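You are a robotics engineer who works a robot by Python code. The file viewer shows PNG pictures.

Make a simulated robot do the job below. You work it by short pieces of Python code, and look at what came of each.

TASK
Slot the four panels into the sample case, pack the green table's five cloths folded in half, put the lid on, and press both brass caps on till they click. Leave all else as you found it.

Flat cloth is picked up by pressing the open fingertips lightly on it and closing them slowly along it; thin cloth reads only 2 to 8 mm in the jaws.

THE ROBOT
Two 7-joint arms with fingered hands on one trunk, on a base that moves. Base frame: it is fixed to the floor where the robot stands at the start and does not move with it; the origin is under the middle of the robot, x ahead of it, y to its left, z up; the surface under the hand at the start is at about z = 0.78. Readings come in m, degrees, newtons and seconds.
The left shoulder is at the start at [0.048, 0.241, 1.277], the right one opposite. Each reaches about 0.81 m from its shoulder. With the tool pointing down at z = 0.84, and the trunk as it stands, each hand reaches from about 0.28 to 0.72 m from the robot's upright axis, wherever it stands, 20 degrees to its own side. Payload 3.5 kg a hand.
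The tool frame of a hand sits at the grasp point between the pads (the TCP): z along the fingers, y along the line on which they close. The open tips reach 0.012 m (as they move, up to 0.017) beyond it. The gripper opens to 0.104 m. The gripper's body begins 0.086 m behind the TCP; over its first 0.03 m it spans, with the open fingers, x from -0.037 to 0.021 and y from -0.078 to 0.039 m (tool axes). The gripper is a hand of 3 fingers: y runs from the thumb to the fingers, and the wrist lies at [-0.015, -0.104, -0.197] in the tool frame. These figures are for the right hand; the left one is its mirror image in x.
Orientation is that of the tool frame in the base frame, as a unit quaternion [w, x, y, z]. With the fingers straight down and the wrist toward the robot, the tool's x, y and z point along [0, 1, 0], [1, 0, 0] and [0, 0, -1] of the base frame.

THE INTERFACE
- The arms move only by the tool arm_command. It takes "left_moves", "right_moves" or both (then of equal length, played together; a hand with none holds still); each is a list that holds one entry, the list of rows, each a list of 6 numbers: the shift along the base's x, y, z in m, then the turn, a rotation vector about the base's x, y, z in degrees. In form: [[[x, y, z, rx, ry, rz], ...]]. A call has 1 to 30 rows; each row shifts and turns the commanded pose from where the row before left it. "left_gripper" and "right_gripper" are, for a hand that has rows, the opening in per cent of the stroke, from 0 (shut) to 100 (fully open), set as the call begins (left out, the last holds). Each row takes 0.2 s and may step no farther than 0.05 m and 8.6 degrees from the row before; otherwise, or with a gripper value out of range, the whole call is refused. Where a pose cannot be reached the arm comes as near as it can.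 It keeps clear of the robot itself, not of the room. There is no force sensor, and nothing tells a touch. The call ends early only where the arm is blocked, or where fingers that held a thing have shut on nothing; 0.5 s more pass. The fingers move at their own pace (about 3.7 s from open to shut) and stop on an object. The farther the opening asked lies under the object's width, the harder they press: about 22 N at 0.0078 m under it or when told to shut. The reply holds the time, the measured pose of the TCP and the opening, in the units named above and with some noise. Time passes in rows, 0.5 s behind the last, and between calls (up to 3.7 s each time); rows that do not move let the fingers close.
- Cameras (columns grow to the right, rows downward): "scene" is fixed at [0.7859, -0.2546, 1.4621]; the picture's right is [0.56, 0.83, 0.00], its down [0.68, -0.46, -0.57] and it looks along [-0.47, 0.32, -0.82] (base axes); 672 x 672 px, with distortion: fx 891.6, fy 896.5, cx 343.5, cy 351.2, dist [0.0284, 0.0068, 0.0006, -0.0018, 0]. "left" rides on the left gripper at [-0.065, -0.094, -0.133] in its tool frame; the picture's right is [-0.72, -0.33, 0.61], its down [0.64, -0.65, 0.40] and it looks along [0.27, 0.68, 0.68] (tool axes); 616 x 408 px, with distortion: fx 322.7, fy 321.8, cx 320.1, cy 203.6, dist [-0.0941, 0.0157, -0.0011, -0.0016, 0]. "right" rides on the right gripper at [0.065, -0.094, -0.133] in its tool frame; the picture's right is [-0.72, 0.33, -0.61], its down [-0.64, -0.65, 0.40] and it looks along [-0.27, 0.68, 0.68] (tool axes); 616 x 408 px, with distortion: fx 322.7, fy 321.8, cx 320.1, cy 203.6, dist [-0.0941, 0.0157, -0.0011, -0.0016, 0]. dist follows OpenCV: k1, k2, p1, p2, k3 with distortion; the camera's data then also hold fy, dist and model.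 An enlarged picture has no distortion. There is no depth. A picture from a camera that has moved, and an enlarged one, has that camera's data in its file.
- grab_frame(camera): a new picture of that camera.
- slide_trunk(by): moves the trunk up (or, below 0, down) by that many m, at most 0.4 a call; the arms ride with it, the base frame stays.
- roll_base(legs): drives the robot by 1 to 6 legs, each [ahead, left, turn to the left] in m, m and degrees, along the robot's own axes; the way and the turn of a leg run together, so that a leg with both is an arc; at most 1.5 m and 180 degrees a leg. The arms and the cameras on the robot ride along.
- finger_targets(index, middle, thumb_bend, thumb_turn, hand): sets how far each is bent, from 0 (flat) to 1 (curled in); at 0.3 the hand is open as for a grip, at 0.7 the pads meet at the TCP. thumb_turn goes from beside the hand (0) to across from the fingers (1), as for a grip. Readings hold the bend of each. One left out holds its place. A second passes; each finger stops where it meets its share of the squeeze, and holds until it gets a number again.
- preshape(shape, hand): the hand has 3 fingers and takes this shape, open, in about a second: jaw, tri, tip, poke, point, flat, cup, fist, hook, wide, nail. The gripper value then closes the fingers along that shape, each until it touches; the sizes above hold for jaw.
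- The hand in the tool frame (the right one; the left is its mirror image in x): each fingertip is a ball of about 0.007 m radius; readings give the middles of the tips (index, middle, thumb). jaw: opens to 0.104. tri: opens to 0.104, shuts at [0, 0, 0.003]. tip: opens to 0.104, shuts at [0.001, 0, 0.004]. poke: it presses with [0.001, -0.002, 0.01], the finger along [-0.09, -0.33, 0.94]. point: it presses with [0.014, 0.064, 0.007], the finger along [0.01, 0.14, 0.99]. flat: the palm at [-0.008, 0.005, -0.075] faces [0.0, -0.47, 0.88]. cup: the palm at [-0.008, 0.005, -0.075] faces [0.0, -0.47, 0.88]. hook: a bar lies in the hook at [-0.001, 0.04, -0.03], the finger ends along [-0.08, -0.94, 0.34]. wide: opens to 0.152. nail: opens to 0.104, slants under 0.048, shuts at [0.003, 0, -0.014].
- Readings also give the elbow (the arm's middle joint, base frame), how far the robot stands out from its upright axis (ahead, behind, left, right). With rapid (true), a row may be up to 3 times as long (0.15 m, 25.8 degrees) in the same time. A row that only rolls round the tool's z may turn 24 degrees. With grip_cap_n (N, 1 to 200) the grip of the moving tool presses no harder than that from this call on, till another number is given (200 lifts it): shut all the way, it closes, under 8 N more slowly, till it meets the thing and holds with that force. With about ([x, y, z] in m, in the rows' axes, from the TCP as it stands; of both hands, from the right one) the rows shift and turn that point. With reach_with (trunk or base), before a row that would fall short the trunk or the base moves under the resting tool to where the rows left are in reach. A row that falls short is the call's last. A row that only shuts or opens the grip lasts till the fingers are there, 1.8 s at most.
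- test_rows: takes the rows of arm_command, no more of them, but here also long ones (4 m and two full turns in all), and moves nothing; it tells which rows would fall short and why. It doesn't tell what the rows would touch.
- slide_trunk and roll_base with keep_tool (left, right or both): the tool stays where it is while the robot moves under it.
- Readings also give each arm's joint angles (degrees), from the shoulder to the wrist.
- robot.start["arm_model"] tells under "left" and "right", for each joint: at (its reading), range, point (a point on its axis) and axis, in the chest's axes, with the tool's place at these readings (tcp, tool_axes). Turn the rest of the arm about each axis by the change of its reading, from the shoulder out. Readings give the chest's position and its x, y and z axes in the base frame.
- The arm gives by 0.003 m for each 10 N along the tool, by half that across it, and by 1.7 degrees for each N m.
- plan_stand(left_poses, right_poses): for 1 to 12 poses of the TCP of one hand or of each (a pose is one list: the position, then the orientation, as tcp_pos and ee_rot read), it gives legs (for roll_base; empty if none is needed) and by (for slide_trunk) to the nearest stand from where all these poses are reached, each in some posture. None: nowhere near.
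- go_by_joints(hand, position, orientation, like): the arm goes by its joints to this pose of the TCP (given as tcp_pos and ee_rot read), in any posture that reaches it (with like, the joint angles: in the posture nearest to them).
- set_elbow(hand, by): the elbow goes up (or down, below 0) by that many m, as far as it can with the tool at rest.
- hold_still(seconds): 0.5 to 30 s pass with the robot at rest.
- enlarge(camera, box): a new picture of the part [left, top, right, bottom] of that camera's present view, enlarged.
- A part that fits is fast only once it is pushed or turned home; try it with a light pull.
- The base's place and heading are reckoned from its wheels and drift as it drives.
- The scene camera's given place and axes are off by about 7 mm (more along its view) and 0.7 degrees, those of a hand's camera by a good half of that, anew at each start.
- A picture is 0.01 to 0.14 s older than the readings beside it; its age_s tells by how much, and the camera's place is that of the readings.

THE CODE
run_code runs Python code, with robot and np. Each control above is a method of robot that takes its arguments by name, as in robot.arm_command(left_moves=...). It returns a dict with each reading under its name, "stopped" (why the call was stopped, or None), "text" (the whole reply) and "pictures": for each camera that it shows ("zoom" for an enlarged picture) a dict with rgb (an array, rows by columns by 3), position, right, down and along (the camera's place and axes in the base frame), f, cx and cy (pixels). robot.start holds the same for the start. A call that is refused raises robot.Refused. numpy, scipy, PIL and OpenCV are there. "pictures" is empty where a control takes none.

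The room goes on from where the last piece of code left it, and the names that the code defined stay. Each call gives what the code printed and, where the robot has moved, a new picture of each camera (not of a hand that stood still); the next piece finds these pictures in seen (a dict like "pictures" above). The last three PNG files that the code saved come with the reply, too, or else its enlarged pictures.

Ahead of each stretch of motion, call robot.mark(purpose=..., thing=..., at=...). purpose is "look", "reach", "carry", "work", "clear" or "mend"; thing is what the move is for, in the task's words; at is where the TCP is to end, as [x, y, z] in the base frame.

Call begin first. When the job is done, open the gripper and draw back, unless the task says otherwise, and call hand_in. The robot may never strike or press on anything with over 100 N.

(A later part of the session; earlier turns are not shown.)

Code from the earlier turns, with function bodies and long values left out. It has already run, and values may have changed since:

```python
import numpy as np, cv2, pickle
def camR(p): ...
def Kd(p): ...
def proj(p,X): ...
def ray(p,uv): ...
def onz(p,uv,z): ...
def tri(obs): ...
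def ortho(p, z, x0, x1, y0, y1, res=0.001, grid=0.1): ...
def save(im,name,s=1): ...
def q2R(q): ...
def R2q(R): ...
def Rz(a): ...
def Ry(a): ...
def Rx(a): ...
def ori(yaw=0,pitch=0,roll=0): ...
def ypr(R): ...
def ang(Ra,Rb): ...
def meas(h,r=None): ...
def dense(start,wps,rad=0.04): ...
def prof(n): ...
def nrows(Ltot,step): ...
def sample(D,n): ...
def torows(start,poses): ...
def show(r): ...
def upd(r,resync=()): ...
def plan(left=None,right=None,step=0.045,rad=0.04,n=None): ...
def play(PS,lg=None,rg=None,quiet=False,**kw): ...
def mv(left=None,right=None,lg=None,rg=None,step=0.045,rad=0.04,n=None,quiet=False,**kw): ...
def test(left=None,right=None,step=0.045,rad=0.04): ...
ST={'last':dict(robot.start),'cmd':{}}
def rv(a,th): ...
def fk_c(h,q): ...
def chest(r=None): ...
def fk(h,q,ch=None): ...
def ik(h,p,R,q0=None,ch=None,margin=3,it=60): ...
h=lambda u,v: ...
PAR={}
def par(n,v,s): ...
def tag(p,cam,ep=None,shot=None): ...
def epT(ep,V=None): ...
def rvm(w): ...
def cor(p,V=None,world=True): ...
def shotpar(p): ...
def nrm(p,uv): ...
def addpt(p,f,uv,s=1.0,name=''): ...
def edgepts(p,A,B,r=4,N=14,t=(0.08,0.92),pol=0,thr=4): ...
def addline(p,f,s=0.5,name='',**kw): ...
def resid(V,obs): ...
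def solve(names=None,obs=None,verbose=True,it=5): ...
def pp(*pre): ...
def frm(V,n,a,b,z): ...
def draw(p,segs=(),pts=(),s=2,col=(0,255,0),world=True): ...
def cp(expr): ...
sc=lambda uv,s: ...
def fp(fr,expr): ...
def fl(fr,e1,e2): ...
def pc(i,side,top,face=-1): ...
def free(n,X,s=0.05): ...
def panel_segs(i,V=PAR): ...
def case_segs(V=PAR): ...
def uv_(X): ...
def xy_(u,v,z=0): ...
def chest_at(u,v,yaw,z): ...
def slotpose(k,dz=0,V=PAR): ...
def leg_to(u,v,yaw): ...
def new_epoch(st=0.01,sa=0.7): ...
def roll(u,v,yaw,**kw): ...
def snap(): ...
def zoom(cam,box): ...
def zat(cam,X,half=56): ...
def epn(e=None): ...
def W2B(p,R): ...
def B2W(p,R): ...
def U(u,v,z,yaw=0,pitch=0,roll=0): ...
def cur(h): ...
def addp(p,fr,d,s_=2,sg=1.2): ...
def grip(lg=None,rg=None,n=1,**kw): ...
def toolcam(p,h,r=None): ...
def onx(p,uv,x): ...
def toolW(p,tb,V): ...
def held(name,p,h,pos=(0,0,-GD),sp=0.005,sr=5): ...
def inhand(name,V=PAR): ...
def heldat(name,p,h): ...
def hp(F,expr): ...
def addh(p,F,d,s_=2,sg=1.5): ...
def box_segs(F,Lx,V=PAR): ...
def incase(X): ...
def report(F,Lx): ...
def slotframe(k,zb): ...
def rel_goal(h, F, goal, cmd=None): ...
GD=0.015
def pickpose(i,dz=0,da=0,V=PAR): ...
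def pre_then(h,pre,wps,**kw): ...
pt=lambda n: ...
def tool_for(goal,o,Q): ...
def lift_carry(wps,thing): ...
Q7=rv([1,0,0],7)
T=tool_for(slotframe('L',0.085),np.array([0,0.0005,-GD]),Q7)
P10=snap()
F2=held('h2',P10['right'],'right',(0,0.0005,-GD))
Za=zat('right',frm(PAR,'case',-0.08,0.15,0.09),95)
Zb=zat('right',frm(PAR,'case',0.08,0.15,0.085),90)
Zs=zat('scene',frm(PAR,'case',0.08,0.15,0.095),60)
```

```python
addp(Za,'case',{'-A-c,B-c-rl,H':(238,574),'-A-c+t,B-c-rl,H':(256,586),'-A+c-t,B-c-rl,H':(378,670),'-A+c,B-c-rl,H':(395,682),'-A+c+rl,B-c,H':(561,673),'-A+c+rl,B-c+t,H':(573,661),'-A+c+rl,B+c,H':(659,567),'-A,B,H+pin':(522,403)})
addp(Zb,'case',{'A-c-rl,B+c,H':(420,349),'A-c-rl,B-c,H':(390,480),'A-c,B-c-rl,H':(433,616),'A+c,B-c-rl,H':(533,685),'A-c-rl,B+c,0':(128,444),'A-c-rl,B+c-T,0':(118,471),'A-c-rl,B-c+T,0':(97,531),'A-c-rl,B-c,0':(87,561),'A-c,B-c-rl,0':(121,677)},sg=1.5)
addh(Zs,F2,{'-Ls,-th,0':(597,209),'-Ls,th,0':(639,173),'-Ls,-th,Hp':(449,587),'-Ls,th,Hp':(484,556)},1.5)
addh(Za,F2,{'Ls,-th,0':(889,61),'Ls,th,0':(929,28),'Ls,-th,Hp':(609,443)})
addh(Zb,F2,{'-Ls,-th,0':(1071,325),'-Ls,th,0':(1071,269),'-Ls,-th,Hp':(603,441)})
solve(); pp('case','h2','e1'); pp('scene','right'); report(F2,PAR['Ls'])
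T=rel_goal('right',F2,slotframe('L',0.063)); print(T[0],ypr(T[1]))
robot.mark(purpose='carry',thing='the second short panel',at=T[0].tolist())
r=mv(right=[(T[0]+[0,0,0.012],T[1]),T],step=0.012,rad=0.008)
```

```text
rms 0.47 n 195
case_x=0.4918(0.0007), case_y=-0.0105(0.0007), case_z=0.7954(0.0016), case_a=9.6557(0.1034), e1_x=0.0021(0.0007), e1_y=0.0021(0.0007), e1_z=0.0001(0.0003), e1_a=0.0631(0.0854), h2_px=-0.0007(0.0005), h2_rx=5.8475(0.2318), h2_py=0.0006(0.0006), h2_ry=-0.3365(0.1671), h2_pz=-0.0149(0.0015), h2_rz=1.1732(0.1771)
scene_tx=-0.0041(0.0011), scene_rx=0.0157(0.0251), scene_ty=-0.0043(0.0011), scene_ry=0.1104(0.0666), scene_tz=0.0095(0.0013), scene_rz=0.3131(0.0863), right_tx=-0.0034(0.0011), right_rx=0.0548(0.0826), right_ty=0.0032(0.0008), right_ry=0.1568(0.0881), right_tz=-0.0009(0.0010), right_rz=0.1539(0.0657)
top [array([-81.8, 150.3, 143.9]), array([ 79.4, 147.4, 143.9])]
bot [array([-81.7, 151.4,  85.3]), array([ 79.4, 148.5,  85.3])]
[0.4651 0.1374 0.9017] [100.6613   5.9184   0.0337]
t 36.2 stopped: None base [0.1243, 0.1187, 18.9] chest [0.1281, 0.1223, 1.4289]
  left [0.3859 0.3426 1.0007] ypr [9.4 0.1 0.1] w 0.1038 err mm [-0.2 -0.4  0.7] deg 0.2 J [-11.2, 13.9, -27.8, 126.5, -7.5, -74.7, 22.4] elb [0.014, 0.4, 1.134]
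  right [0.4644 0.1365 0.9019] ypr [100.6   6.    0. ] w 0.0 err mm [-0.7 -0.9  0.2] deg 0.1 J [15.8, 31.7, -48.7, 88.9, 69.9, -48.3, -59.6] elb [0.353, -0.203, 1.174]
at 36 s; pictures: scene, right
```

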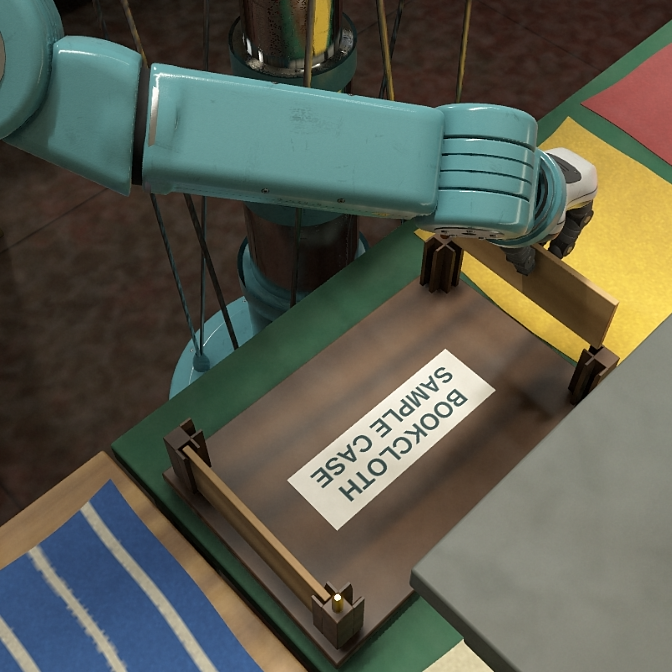

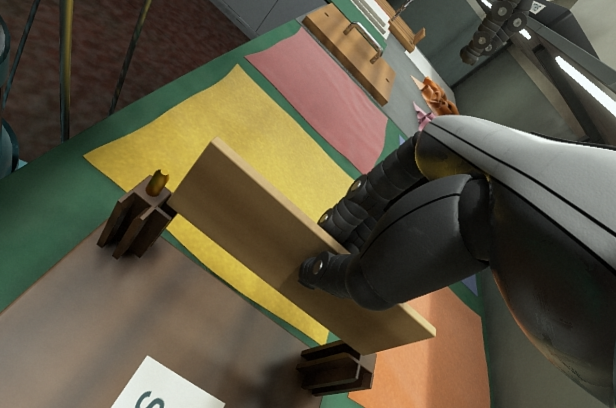

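```python
P11=snap(); F=heldat('h2',P11['right'],'right'); report(F,PAR['Ls'])
Za=zat('right',frm(PAR,'case',-0.08,0.15,0.062),55); Zb=zat('right',frm(PAR,'case',0.08,0.15,0.062),55); Zs=zat('scene',frm(PAR,'case',0.08,0.15,0.07),56)
for z,n,s_ in ((Zs,'a',1.5),(Za,'b',1.5),(Zb,'c',1.5)): save(draw(z,case_segs()+box_segs(F,PAR['Ls']),[],s_),n+'.png')
```

```text
top [array([-79.9, 150.5, 121.2]), array([ 81.3, 149.9, 121.9])]
bot [array([-79.6, 150.6,  62.6]), array([ 81.5, 150.1,  63.3])]
at 36 s; pictures: a.png, b.png, c.png
```

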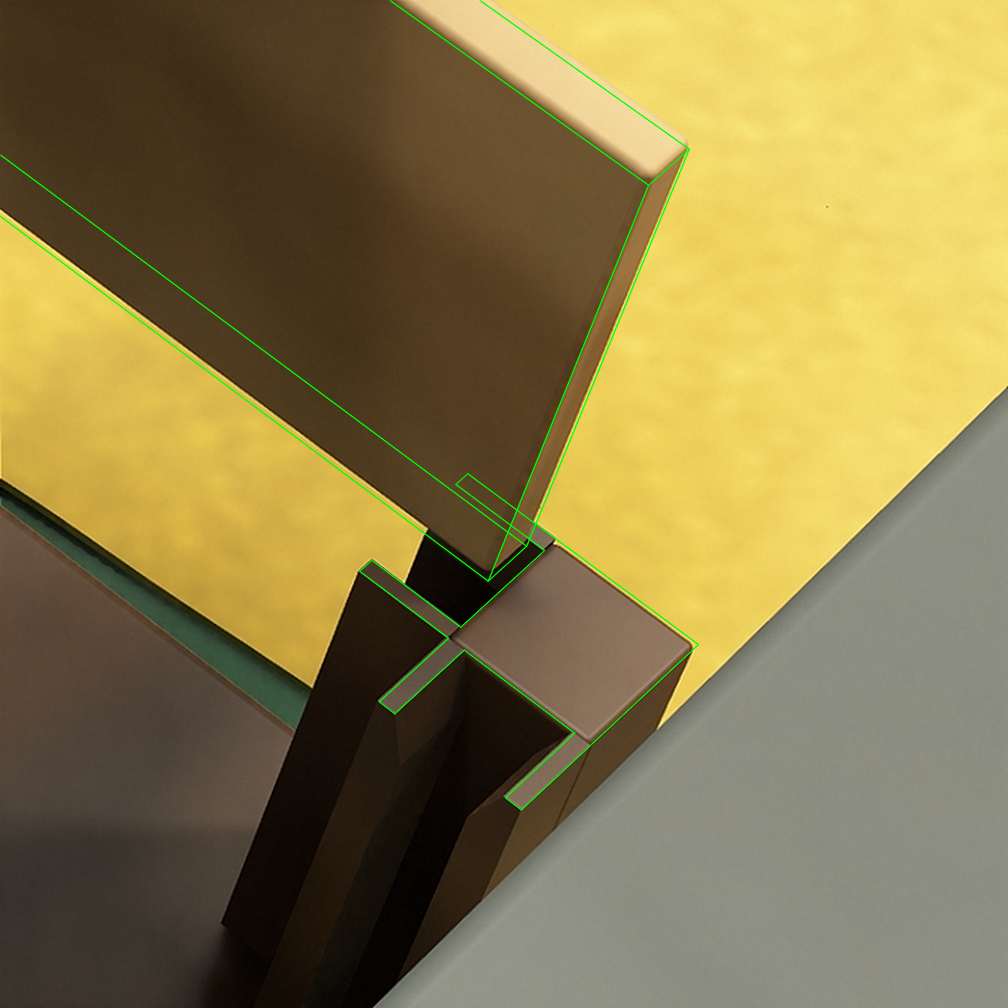

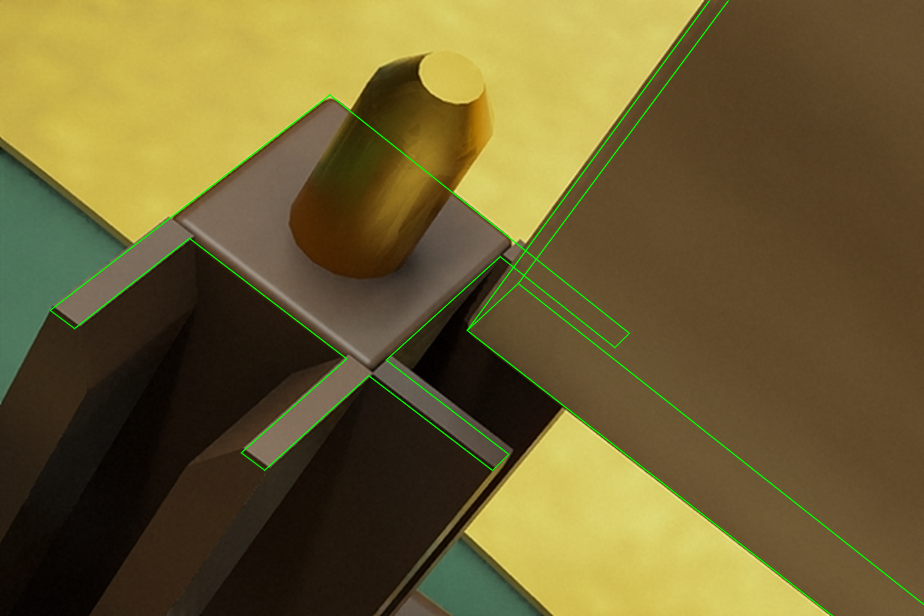

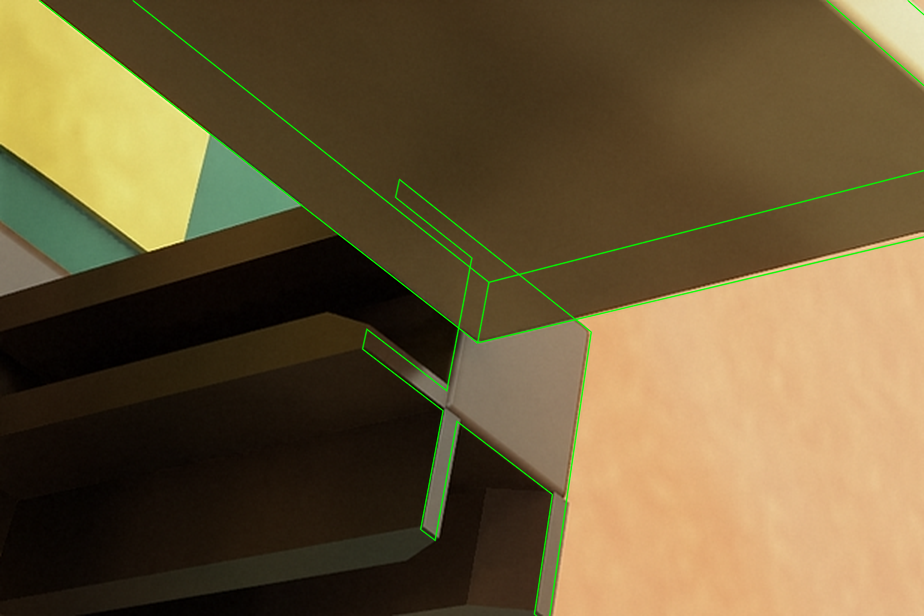

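```python
def slip(name,Lx,h='right'):
    p=tag(robot.grab_frame(camera=h)['pictures'][h],h); F=heldat(name,p,h); t,R=F(PAR); out=[]
    for a0,a1,b,c in ((0.035,Lx,1,0),(-Lx,-0.062,1,0)):
        A=t+R@np.array([a0,b*PAR['th'],c]); B=t+R@np.array([a1,b*PAR['th'],c]); e=edgepts(p,A,B,r=4)
        if len(e)<4: out.append(None); continue
        uv=proj(cor(p),np.linspace(A,B,200)); out.append(round(float(np.median([np.linalg.norm(uv-x,axis=1).min() for x in e])),2))
    return out
def insert(name,Lx,thing,d=(0,0),depth=0.065):
    p,R=ST['cmd']['right']; p=p+Rz(PAR['case_a'])@np.array([d[0],d[1],0]); robot.mark(purpose='work',thing=thing,at=(p+[0,0,-depth]).tolist())
    play({'right':[(p+[0,0,-z],R) for z in (0.001,0.004,0.008,0.013)]},quiet=True)
    ez=meas('right')[0][2]-ST['cmd']['right'][0][2]; s_=slip(name,Lx); print('ez',ez,'slip',s_)
    if ez<0.0016 and s_[0] is not None and s_[0]<1.6:
        mv(right=[(p+[0,0,-depth],R)],step=0.012); print('slip',slip(name,Lx)); return True
print(slip('h2',PAR['Ls']))
insert('h2',PAR['Ls'],'the second short panel',(-0.0005,-0.0003))
```

```text
[0.18, 0.39]
ez 0.0005687671633209934 slip [0.18, 0.09]
t 39.0 stopped: None base [0.1243, 0.1186, 18.9] chest [0.1278, 0.1222, 1.429]
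  left [0.3858 0.3425 1.0008] ypr [9.4 0.1 0.1] w 0.1038 err mm [-0.3 -0.5  0.8] deg 0.2 J [-11.2, 13.9, -27.8, 126.5, -7.5, -74.7, 22.4] elb [0.014, 0.4, 1.134]
  right [0.4635 0.136  0.8388] ypr [100.5   6.    0. ] w 0.0 err mm [-1.1 -1.   2.1] deg 0.2 J [15.7, 25.0, -49.1, 71.9, 76.5, -43.7, -75.1] elb [0.345, -0.172, 1.16]
slip [1.05, 0.85]
at 39 s; pictures: scene, right
```

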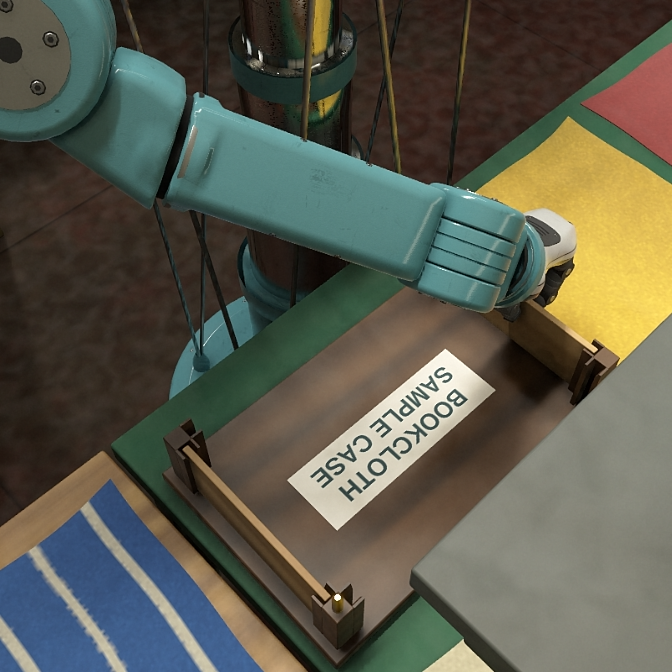

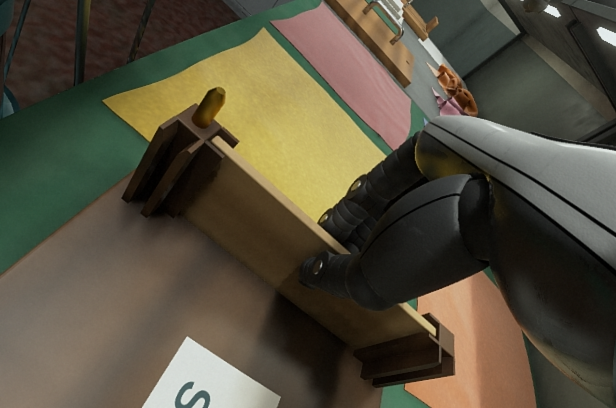

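```python
def fetch(i,via,last):
    p,R=ST['cmd']['right']; H_=W2B(*pickpose(i,0.04,-0.0015)); T=W2B(*pickpose(i,0,-0.0015))
    RR=[(p+[0,0,0.08],R)]+via+[(H_[0]+[0,0,0.02],H_[1]),H_]
    r=test(right=RR+[T],rad=0.06)
    if 'every row' not in r['text']: return
    robot.mark(purpose='clear',thing=last,at=(p+[0,0,0.08]).tolist()); grip(rg=15,quiet=True)
    robot.mark(purpose='reach',thing='a long panel',at=T[0].tolist())
    PS=plan(right=RR,rad=0.06); PS['right']+=[(T[0]+[0,0,z],T[1]) for z in (0.027,0.014,0.004,0)]
    play(PS)
    if abs(meas('right')[0][2]-T[0][2])<0.003:
        r=play({'right':[W2B(*pickpose(i,0,0.0005))]*3},rg=0); print(r['right_fingertips'])
fetch(3,[U(0.53,0.0,1.08,50,6),U(0.63,-0.08,1.22,10,7)],'the second short panel')
```

```text
19 rows: every row is in reach
right fingertips at the last pose, as now bent (base frame): [[0.821, 0.039, 1.15], [0.824, 0.023, 1.151], [0.807, 0.032, 1.15]]
t 45.1 stopped: None base [0.1243, 0.1187, 18.9] chest [0.1283, 0.1224, 1.4279]
  left [0.386  0.3427 1.0007] ypr [9.4 0.1 0.1] w 0.1038 err mm [-0.1 -0.3  0.7] deg 0.2 J [-11.1, 13.9, -27.8, 126.7, -7.5, -74.9, 22.4] elb [0.015, 0.4, 1.133]
  right [0.8163 0.0339 1.1536] ypr [10.6  6.9  0.1] w 0.0164 err mm [-0.7 -0.3  0.6] deg 0.1 J [46.1, 26.1, -23.8, 78.2, 20.4, -72.1, 24.2] elb [0.467, -0.145, 1.252]
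t 46.2 stopped: None base [0.1243, 0.1187, 18.9] chest [0.1283, 0.1224, 1.4279]
  left [0.386  0.3426 1.0007] ypr [9.4 0.1 0.1] w 0.1038 err mm [-0.1 -0.4  0.7] deg 0.2 J [-11.1, 13.9, -27.8, 126.7, -7.5, -74.9, 22.4] elb [0.015, 0.4, 1.133]
  right [0.8181 0.0341 1.1536] ypr [10.6  6.9  0.2] w 0.0015 err mm [-0.9 -0.4  0.6] deg 0.2 J [46.4, 26.0, -23.9, 77.6, 20.4, -71.8, 24.0] elb [0.468, -0.144, 1.252]
[[0.0065, 0.0083, 0.0035], [-0.0109, 0.0076, 0.0046], [0.0008, -0.0098, 0.0031]]
at 46 s; pictures: scene, right
```

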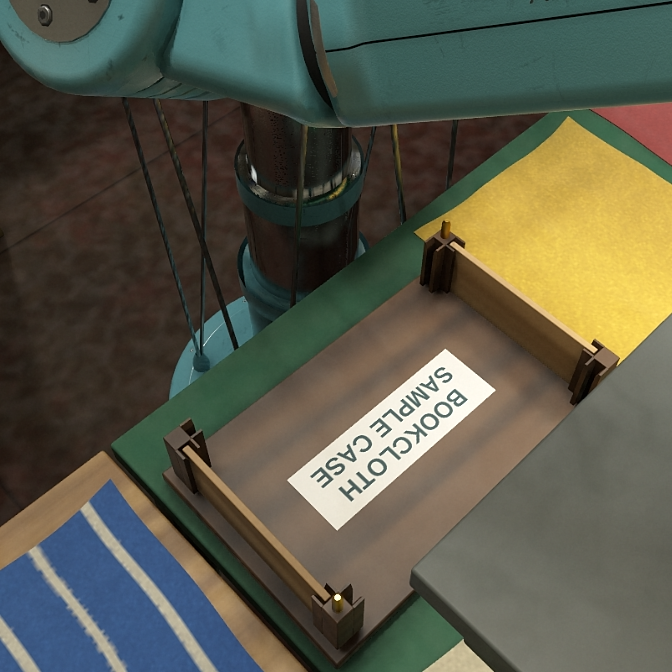

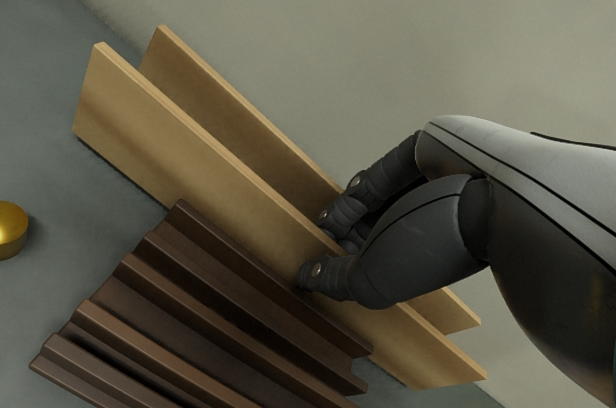

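```python
Q6=rv([1,0,0],6)
T=tool_for(slotframe('F',0.087),np.array([0,0.0005,-GD]),Q6)
r=lift_carry([U(0.575,-0.10,1.20,0,12),U(0.555,-0.10,1.05,0,8),T],'the first long panel')
P12=snap(); F3=held('h3',P12['right'],'right',(0,0.0005,-GD)); PAR['h3_rx']=6.0
```

```text
14 rows: every row is in reach
right fingertips at the last pose, as now bent (base frame): [[0.586, 0.009, 0.923], [0.588, -0.008, 0.923], [0.569, 0.0, 0.922]]
t 50.2 stopped: None base [0.1243, 0.1187, 18.9] chest [0.1282, 0.1223, 1.4288]
  left [0.3861 0.3426 1.0008] ypr [9.4 0.1 0.1] w 0.1038 err mm [-0.  -0.4  0.8] deg 0.2 J [-11.2, 13.9, -27.8, 126.5, -7.5, -74.7, 22.4] elb [0.015, 0.4, 1.134]
  right [0.5788 0.0025 0.9265] ypr [9.7 6.  0.1] w 0.0003 err mm [-0.6 -0.1  0.6] deg 0.2 J [-4.7, 30.9, -26.7, 105.0, -8.0, -54.1, 51.7] elb [0.271, -0.235, 1.162]
at 50 s; pictures: scene, right
```

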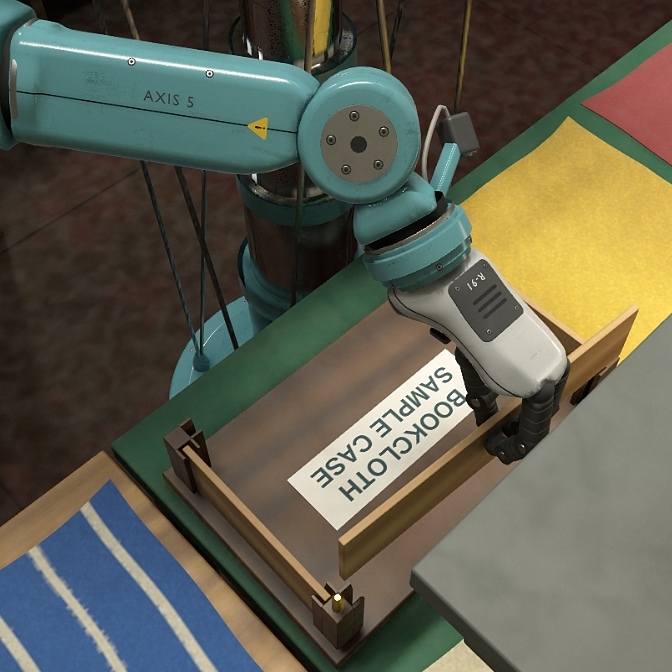

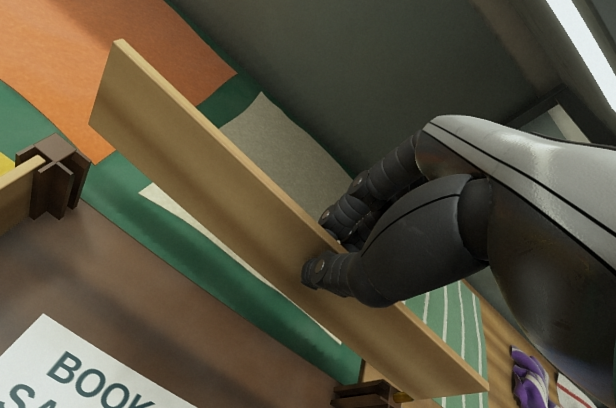

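```python
Zs1=zoom('scene',[285,515,405,635]); Zs2=zoom('scene',[552,290,672,410]); Za=zoom('right',[0,30,200,230]); Zb=zoom('right',[325,330,505,408])
save(np.hstack([draw(Zs1,case_segs(),[],1),draw(Zs2,case_segs(),[],1)]),'a.png'); save(draw(Za,case_segs(),[],2),'b.png'); save(draw(Zb,case_segs(),[],2),'c.png')
```

```text
at 50 s; pictures: a.png, b.png, c.png
```

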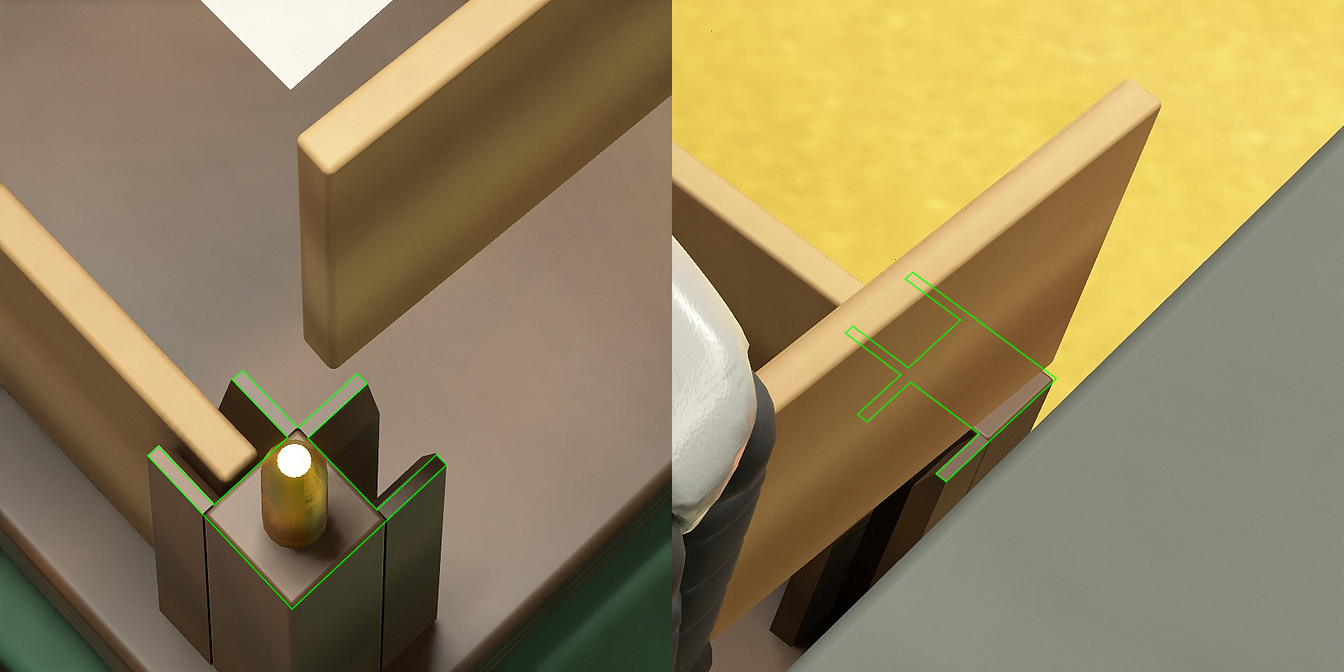

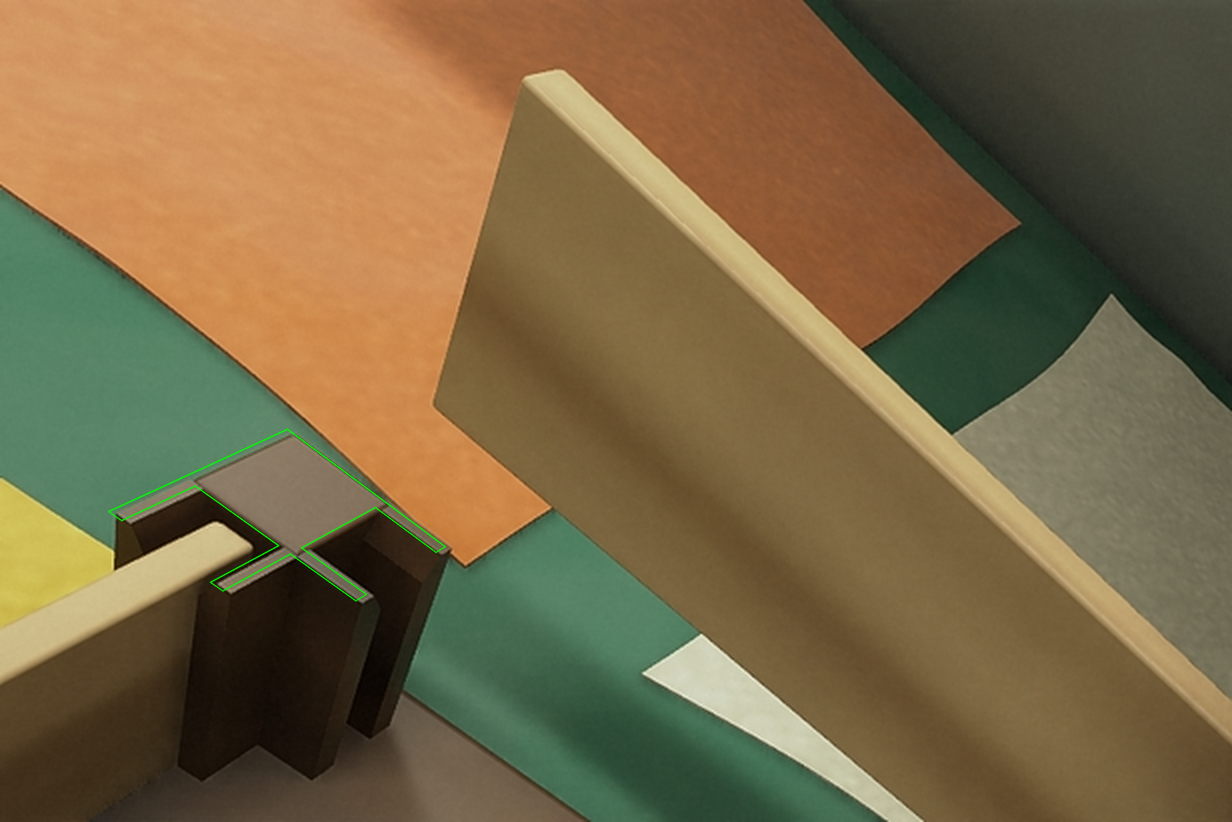

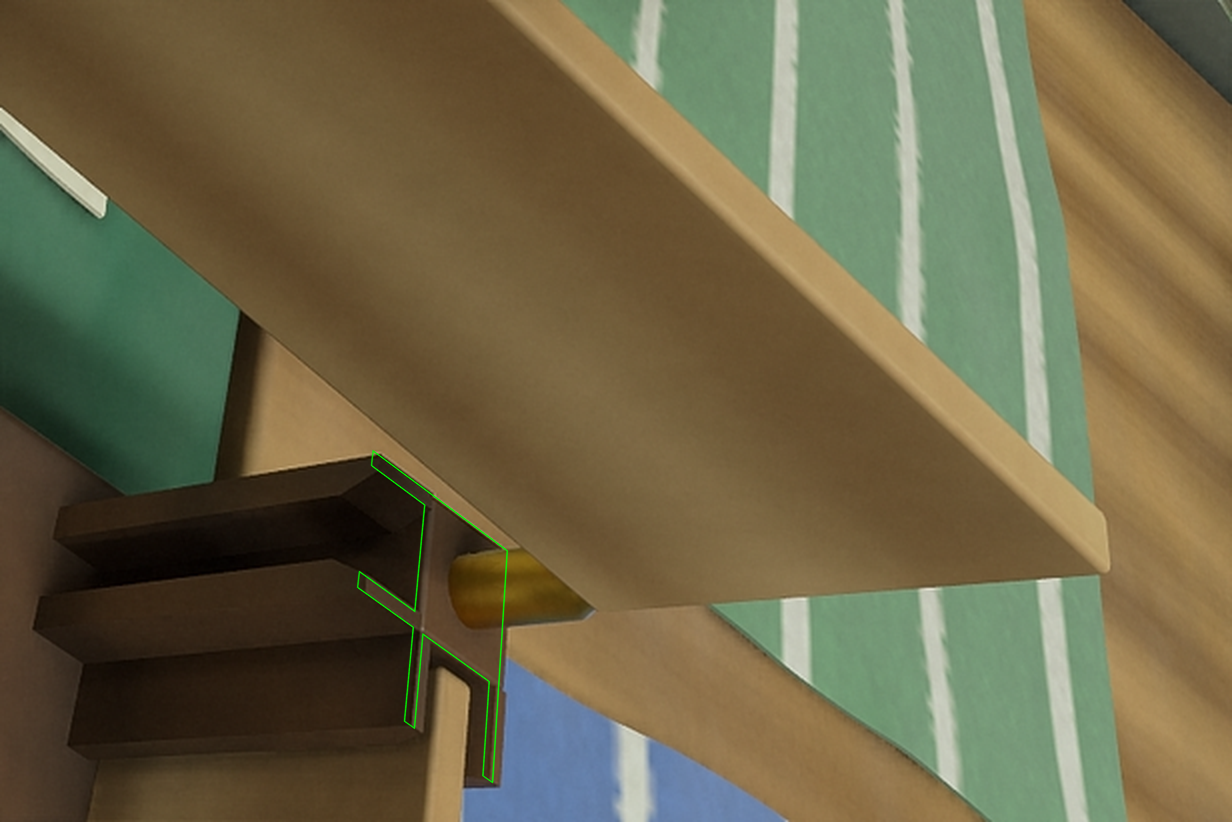

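```python
addp(Za,'case',{'A-c-rl,B+c,H':(116,515),'A-c-rl,B+c-t,H':(128,524),'A-c-rl,B-c+t,H':(217,586),'A-c-rl,B-c,H':(229,594),'A-c,B-c-rl,H':(362,604),'A-c+t,B-c-rl,H':(372,598),'A+c,B-c-rl,H':(452,552),'A-c-rl,B-c,0':(202,781),'A-c,B-c-rl,0':(313,780),'A+c-T,B-c-rl,0':(371,739)},sg=1.3)
addp(Zb,'case',{'A+c,-B+c+rl,H':(377,455),'A-c+t,-B+c+rl,H':(364,576),'A+c,-B+c+rl,0':(61,508),'A+c-T,-B+c+rl,0':(53,540),'A-c+T,-B+c+rl,0':(41,596),'A-c,-B+c+rl,0':(33,629),'A-c-rl,-B+c,0':(68,744),'A-c-rl,-B-c,H':(500,786)},sg=1.5)
addh(Zs1,F3,{'-Ll,-th,0':(296,139),'-Ll,th,0':(329,176),'-Ll,-th,Hp':(304,339),'-Ll,th,Hp':(333,371)},1)
addh(Zs2,F3,{'Ll,-th,0':(1127-672,77),'Ll,th,0':(1163-672,104),'Ll,th,Hp':(1054-672,362)},1)
addh(Za,F3,{'Ll,-th,0':(523,77),'Ll,th,0':(564,68),'Ll,-th,Hp':(432,405)})
addh(Zb,F3,{'-Ll,-th,0':(1111,575),'-Ll,th,0':(1106,515),'-Ll,-th,Hp':(599,613)})
solve(); pp('case','h3','e1','Ll'); pp('scene','right'); report(F3,PAR['Ll'])
T=rel_goal('right',F3,slotframe('F',0.063)); print(T[0],ypr(T[1]))
```

```text
rms 0.47 n 226
case_x=0.4916(0.0006), case_y=-0.0103(0.0007), case_z=0.7954(0.0015), case_a=9.6424(0.1013), Ll=0.1403(0.0002), e1_x=0.0021(0.0006), e1_y=0.0023(0.0006), e1_z=0.0001(0.0003), e1_a=0.0549(0.0807), h3_px=-0.0012(0.0005), h3_rx=5.0343(0.1428), h3_py=0.0021(0.0005), h3_ry=-0.2776(0.0754), h3_pz=-0.0145(0.0014), h3_rz=3.2585(0.0965)
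scene_tx=-0.0042(0.0010), scene_rx=0.0219(0.0241), scene_ty=-0.0047(0.0010), scene_ry=0.1068(0.0644), scene_tz=0.0097(0.0012), scene_rz=0.3019(0.0847), right_tx=-0.0035(0.0010), right_rx=0.0722(0.0766), right_ty=0.0030(0.0007), right_ry=0.1903(0.0813), right_tz=-0.0010(0.0009), right_rz=0.1602(0.0625)
top [array([ 98.8, 139.5, 146. ]), array([  83.4, -140.8,  145.4])]
bot [array([ 99.8, 139.5,  87.5]), array([  84.4, -140.7,   87. ])]
[0.5779 0.003  0.9017] [12.7372  5.0521 -0.0575]
at 50 s; pictures: none, as the robot has not moved
```

```python
robot.mark(purpose='carry',thing='the first long panel',at=T[0].tolist())
r=mv(right=[(T[0]+[0,0,0.016],T[1]),T],step=0.011,rad=0.006)
```

```text
t 51.4 stopped: None base [0.1243, 0.1187, 18.9] chest [0.1282, 0.1224, 1.4288]
  left [0.386  0.3427 1.0007] ypr [9.4 0.1 0.1] w 0.1038 err mm [-0.1 -0.3  0.7] deg 0.2 J [-11.2, 13.9, -27.8, 126.5, -7.5, -74.7, 22.4] elb [0.015, 0.4, 1.134]
  right [0.5771 0.0021 0.9023] ypr [12.8  5.  -0.1] w 0.0003 err mm [-0.8 -0.9  0.6] deg 0.1 J [-4.0, 31.0, -28.2, 99.9, -6.8, -48.6, 50.0] elb [0.274, -0.234, 1.162]
at 51 s; pictures: scene, right
```

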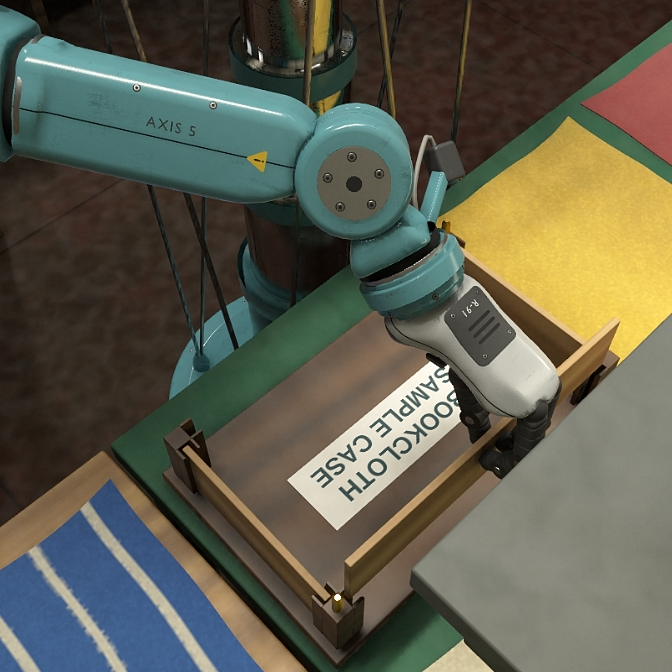

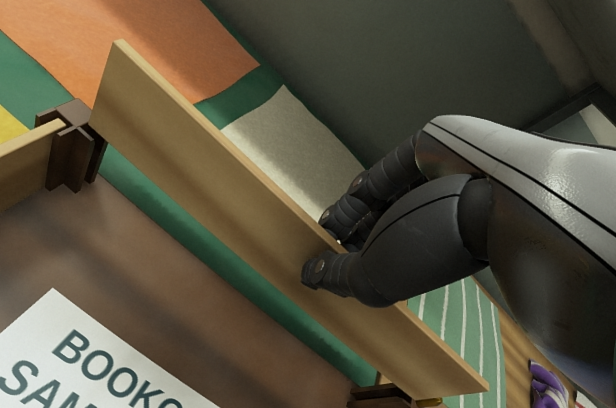

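```python
P13=snap(); F=heldat('h3',P13['right'],'right'); report(F,PAR['Ll']); print(slip('h3',PAR['Ll']))
Za=zat('right',frm(PAR,'case',0.09,0.14,0.062),55); Zb=zat('right',frm(PAR,'case',0.09,-0.14,0.062),55); Zs1=zat('scene',frm(PAR,'case',0.09,-0.14,0.07),56); Zs2=zat('scene',frm(PAR,'case',0.09,0.14,0.08),56)
sg=case_segs()+box_segs(F,PAR['Ll'])
save(np.hstack([draw(Zs1,sg,[],1),draw(Zs2,sg,[],1)]),'a.png'); save(draw(Za,sg,[],1.5),'b.png'); save(draw(Zb,sg,[],1.5),'c.png')
```

```text
top [array([ 89.9, 139.2, 121. ]), array([  89.8, -141.5,  122.1])]
bot [array([ 89.9, 139. ,  62.6]), array([  89.9, -141.7,   63.6])]
[0.37, 0.23]
at 51 s; pictures: a.png, b.png, c.png
```

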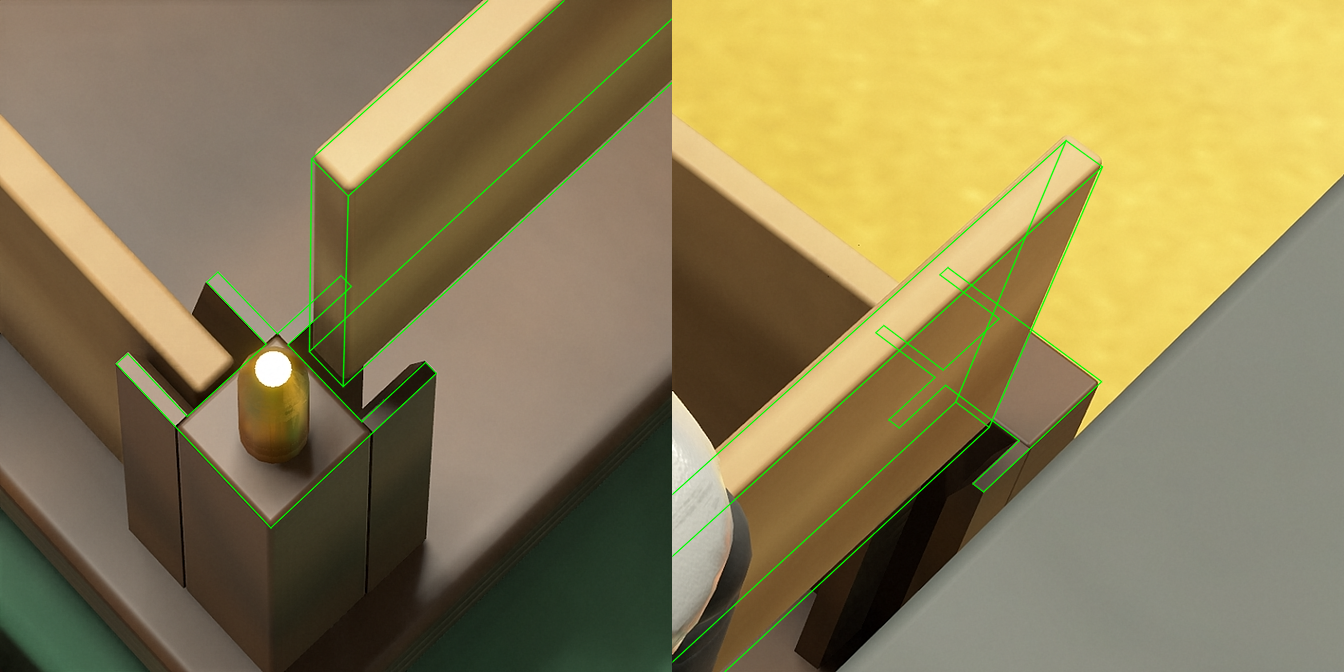

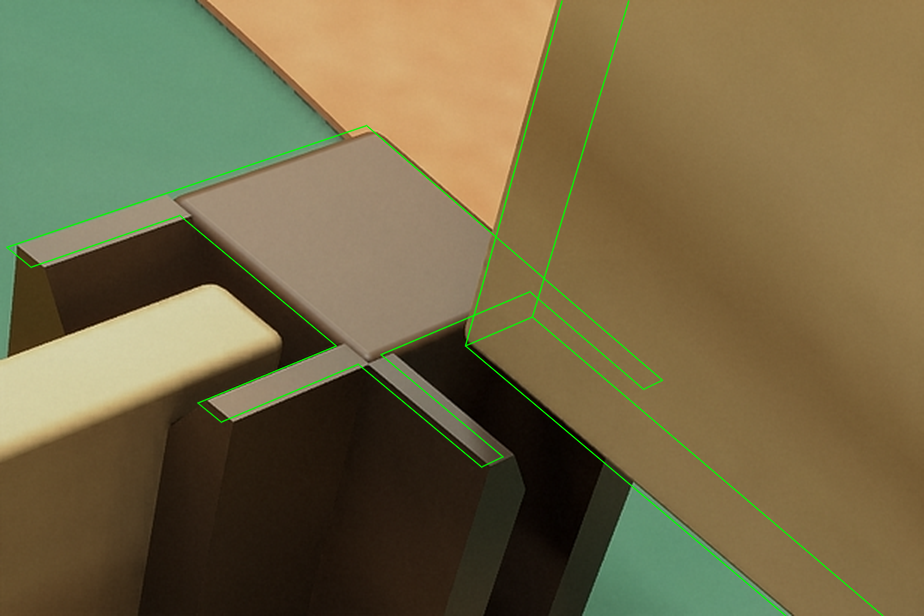

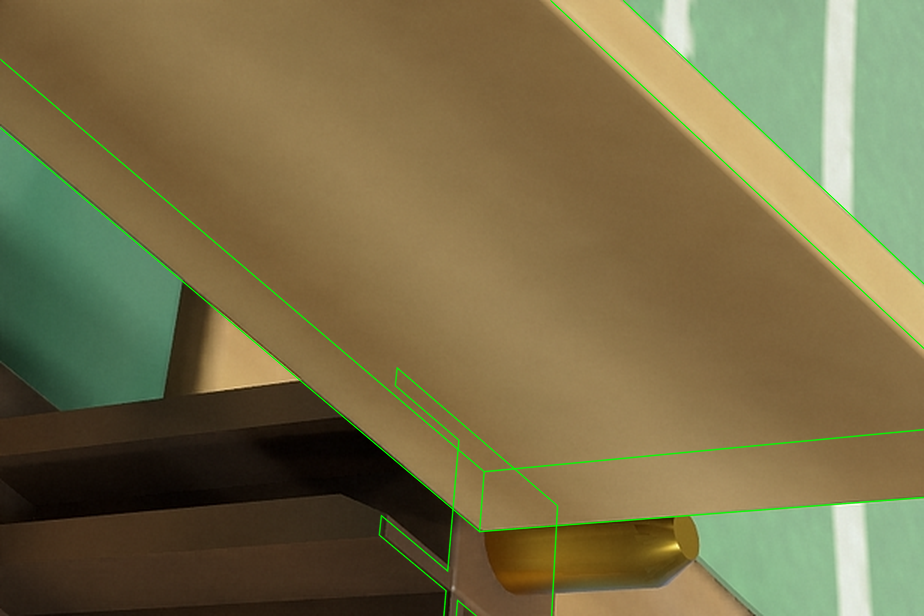

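```python
insert('h3',PAR['Ll'],'the first long panel',(0.0002,0.0008),0.0655)
```

```text
ez 0.0005484529984072228 slip [0.41, 0.34]
t 54.8 stopped: None base [0.1243, 0.1186, 18.9] chest [0.1275, 0.1224, 1.4289]
  left [0.3856 0.3426 1.0009] ypr [9.4 0.1 0.1] w 0.1038 err mm [-0.5 -0.4  0.9] deg 0.2 J [-11.2, 13.9, -27.8, 126.5, -7.5, -74.7, 22.4] elb [0.015, 0.4, 1.134]
  right [0.5772 0.0027 0.8389] ypr [12.8  5.3 -0. ] w 0.0006 err mm [-0.8 -1.1  2.7] deg 0.3 J [-2.3, 24.6, -28.3, 83.5, -13.2, -36.6, 52.0] elb [0.271, -0.203, 1.148]
slip [1.35, 0.29]
at 55 s; pictures: scene, right
```

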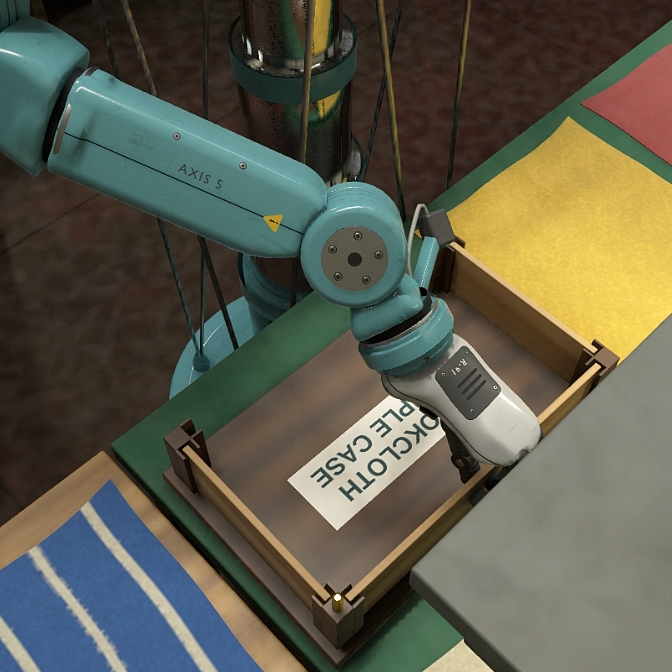

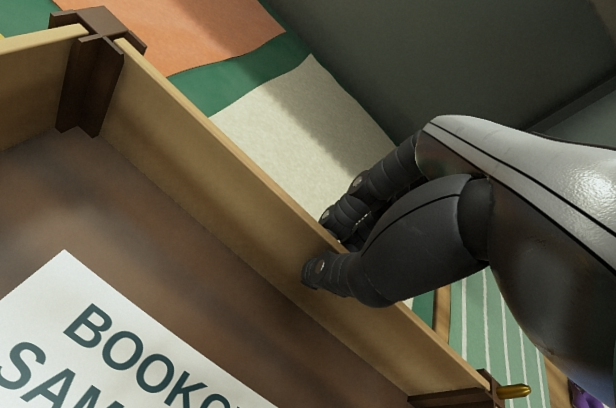

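```python
fetch(4,[U(0.555,-0.10,1.05,0,8),U(0.58,-0.10,1.22,0,12)],'the first long panel')
```

```text
18 rows: every row is in reach
right fingertips at the last pose, as now bent (base frame): [[0.862, 0.047, 1.152], [0.865, 0.029, 1.151], [0.848, 0.038, 1.15]]
t 60.7 stopped: None base [0.1243, 0.1187, 18.9] chest [0.1282, 0.1224, 1.429]
  left [0.386  0.3427 1.0007] ypr [9.4 0.1 0.1] w 0.1038 err mm [-0.1 -0.3  0.7] deg 0.2 J [-11.2, 13.9, -27.8, 126.5, -7.5, -74.7, 22.4] elb [0.014, 0.4, 1.134]
  right [0.855  0.0404 1.1531] ypr [10.5  7.3  0.1] w 0.0146 err mm [-1.4 -1.3  0.2] deg 0.3 J [53.3, 22.1, -24.6, 62.9, 20.2, -65.3, 19.8] elb [0.486, -0.118, 1.276]
t 61.8 stopped: None base [0.1243, 0.1187, 18.9] chest [0.1283, 0.1223, 1.4289]
  left [0.3861 0.3426 1.0007] ypr [9.4 0.1 0.1] w 0.1038 err mm [-0.  -0.4  0.7] deg 0.2 J [-11.2, 13.9, -27.8, 126.5, -7.5, -74.7, 22.4] elb [0.014, 0.4, 1.134]
  right [0.8573 0.0398 1.1524] ypr [10.5  7.1  0.1] w 0.0006 err mm [-1.1 -2.2 -0.5] deg 0.1 J [53.7, 21.9, -24.6, 61.9, 20.2, -64.9, 19.5] elb [0.487, -0.116, 1.277]
[[0.0059, 0.007, 0.0048], [-0.0105, 0.0079, 0.0035], [0.0, -0.008, 0.0033]]
at 62 s; pictures: scene, right
```

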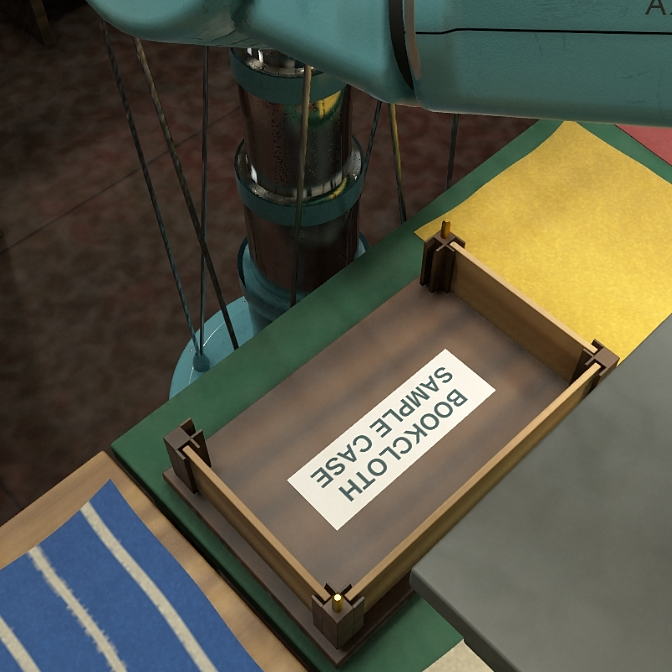

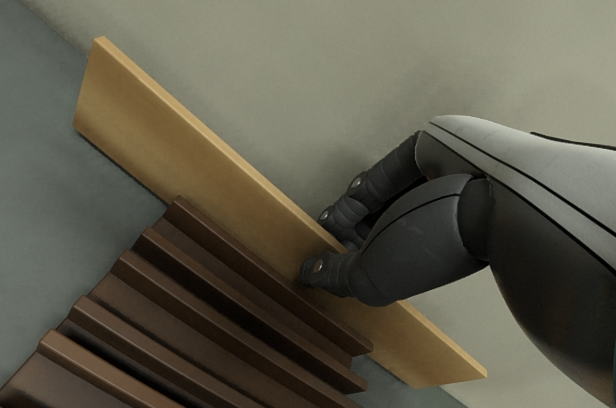

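```python
T=tool_for(slotframe('N',0.087),np.array([0,0.0005,-GD]),Q6)
r=lift_carry([U(0.585,-0.10,1.20,0,12),U(0.47,-0.10,1.03,0,9),T],'the second long panel')
```

```text
16 rows: right hand would fall short: row 9, 10 (row 9: joint 4 at its end (1 is at the shoulder); short by 0.023 m and 0.0 degrees; another posture of the arm reaches the last pose; with reach_with the robot looks for a place from which the rows are in reach)
right fingertips at the last pose, as now bent (base frame): [[0.407, -0.022, 0.923], [0.411, -0.038, 0.923], [0.393, -0.03, 0.923]]
at 62 s; pictures: scene
```

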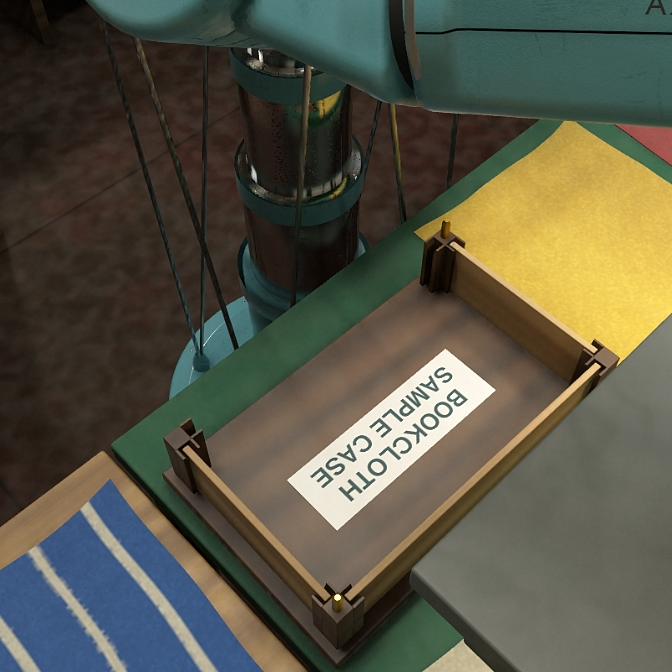

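```python
P14=snap(); F4=held('h4',P14['right'],'right',(0,0.0005,-GD)); PAR['h4_rx']=6.0
Zs1=zat('scene',frm(PAR,'case',-0.09,-0.14,0.10),60); Zs2=zat('scene',frm(PAR,'case',-0.09,0.14,0.10),60); Za=zoom('right',[0,30,200,230]); Zb=zoom('right',[325,330,505,408])
save(np.hstack([draw(Zs1,case_segs(),[],1),draw(Zs2,case_segs(),[],1)]),'a.png'); save(draw(Za,case_segs(),[],2),'b.png'); save(draw(Zb,case_segs(),[],2),'c.png')
```

```text
at 62 s; pictures: a.png, b.png, c.png
```

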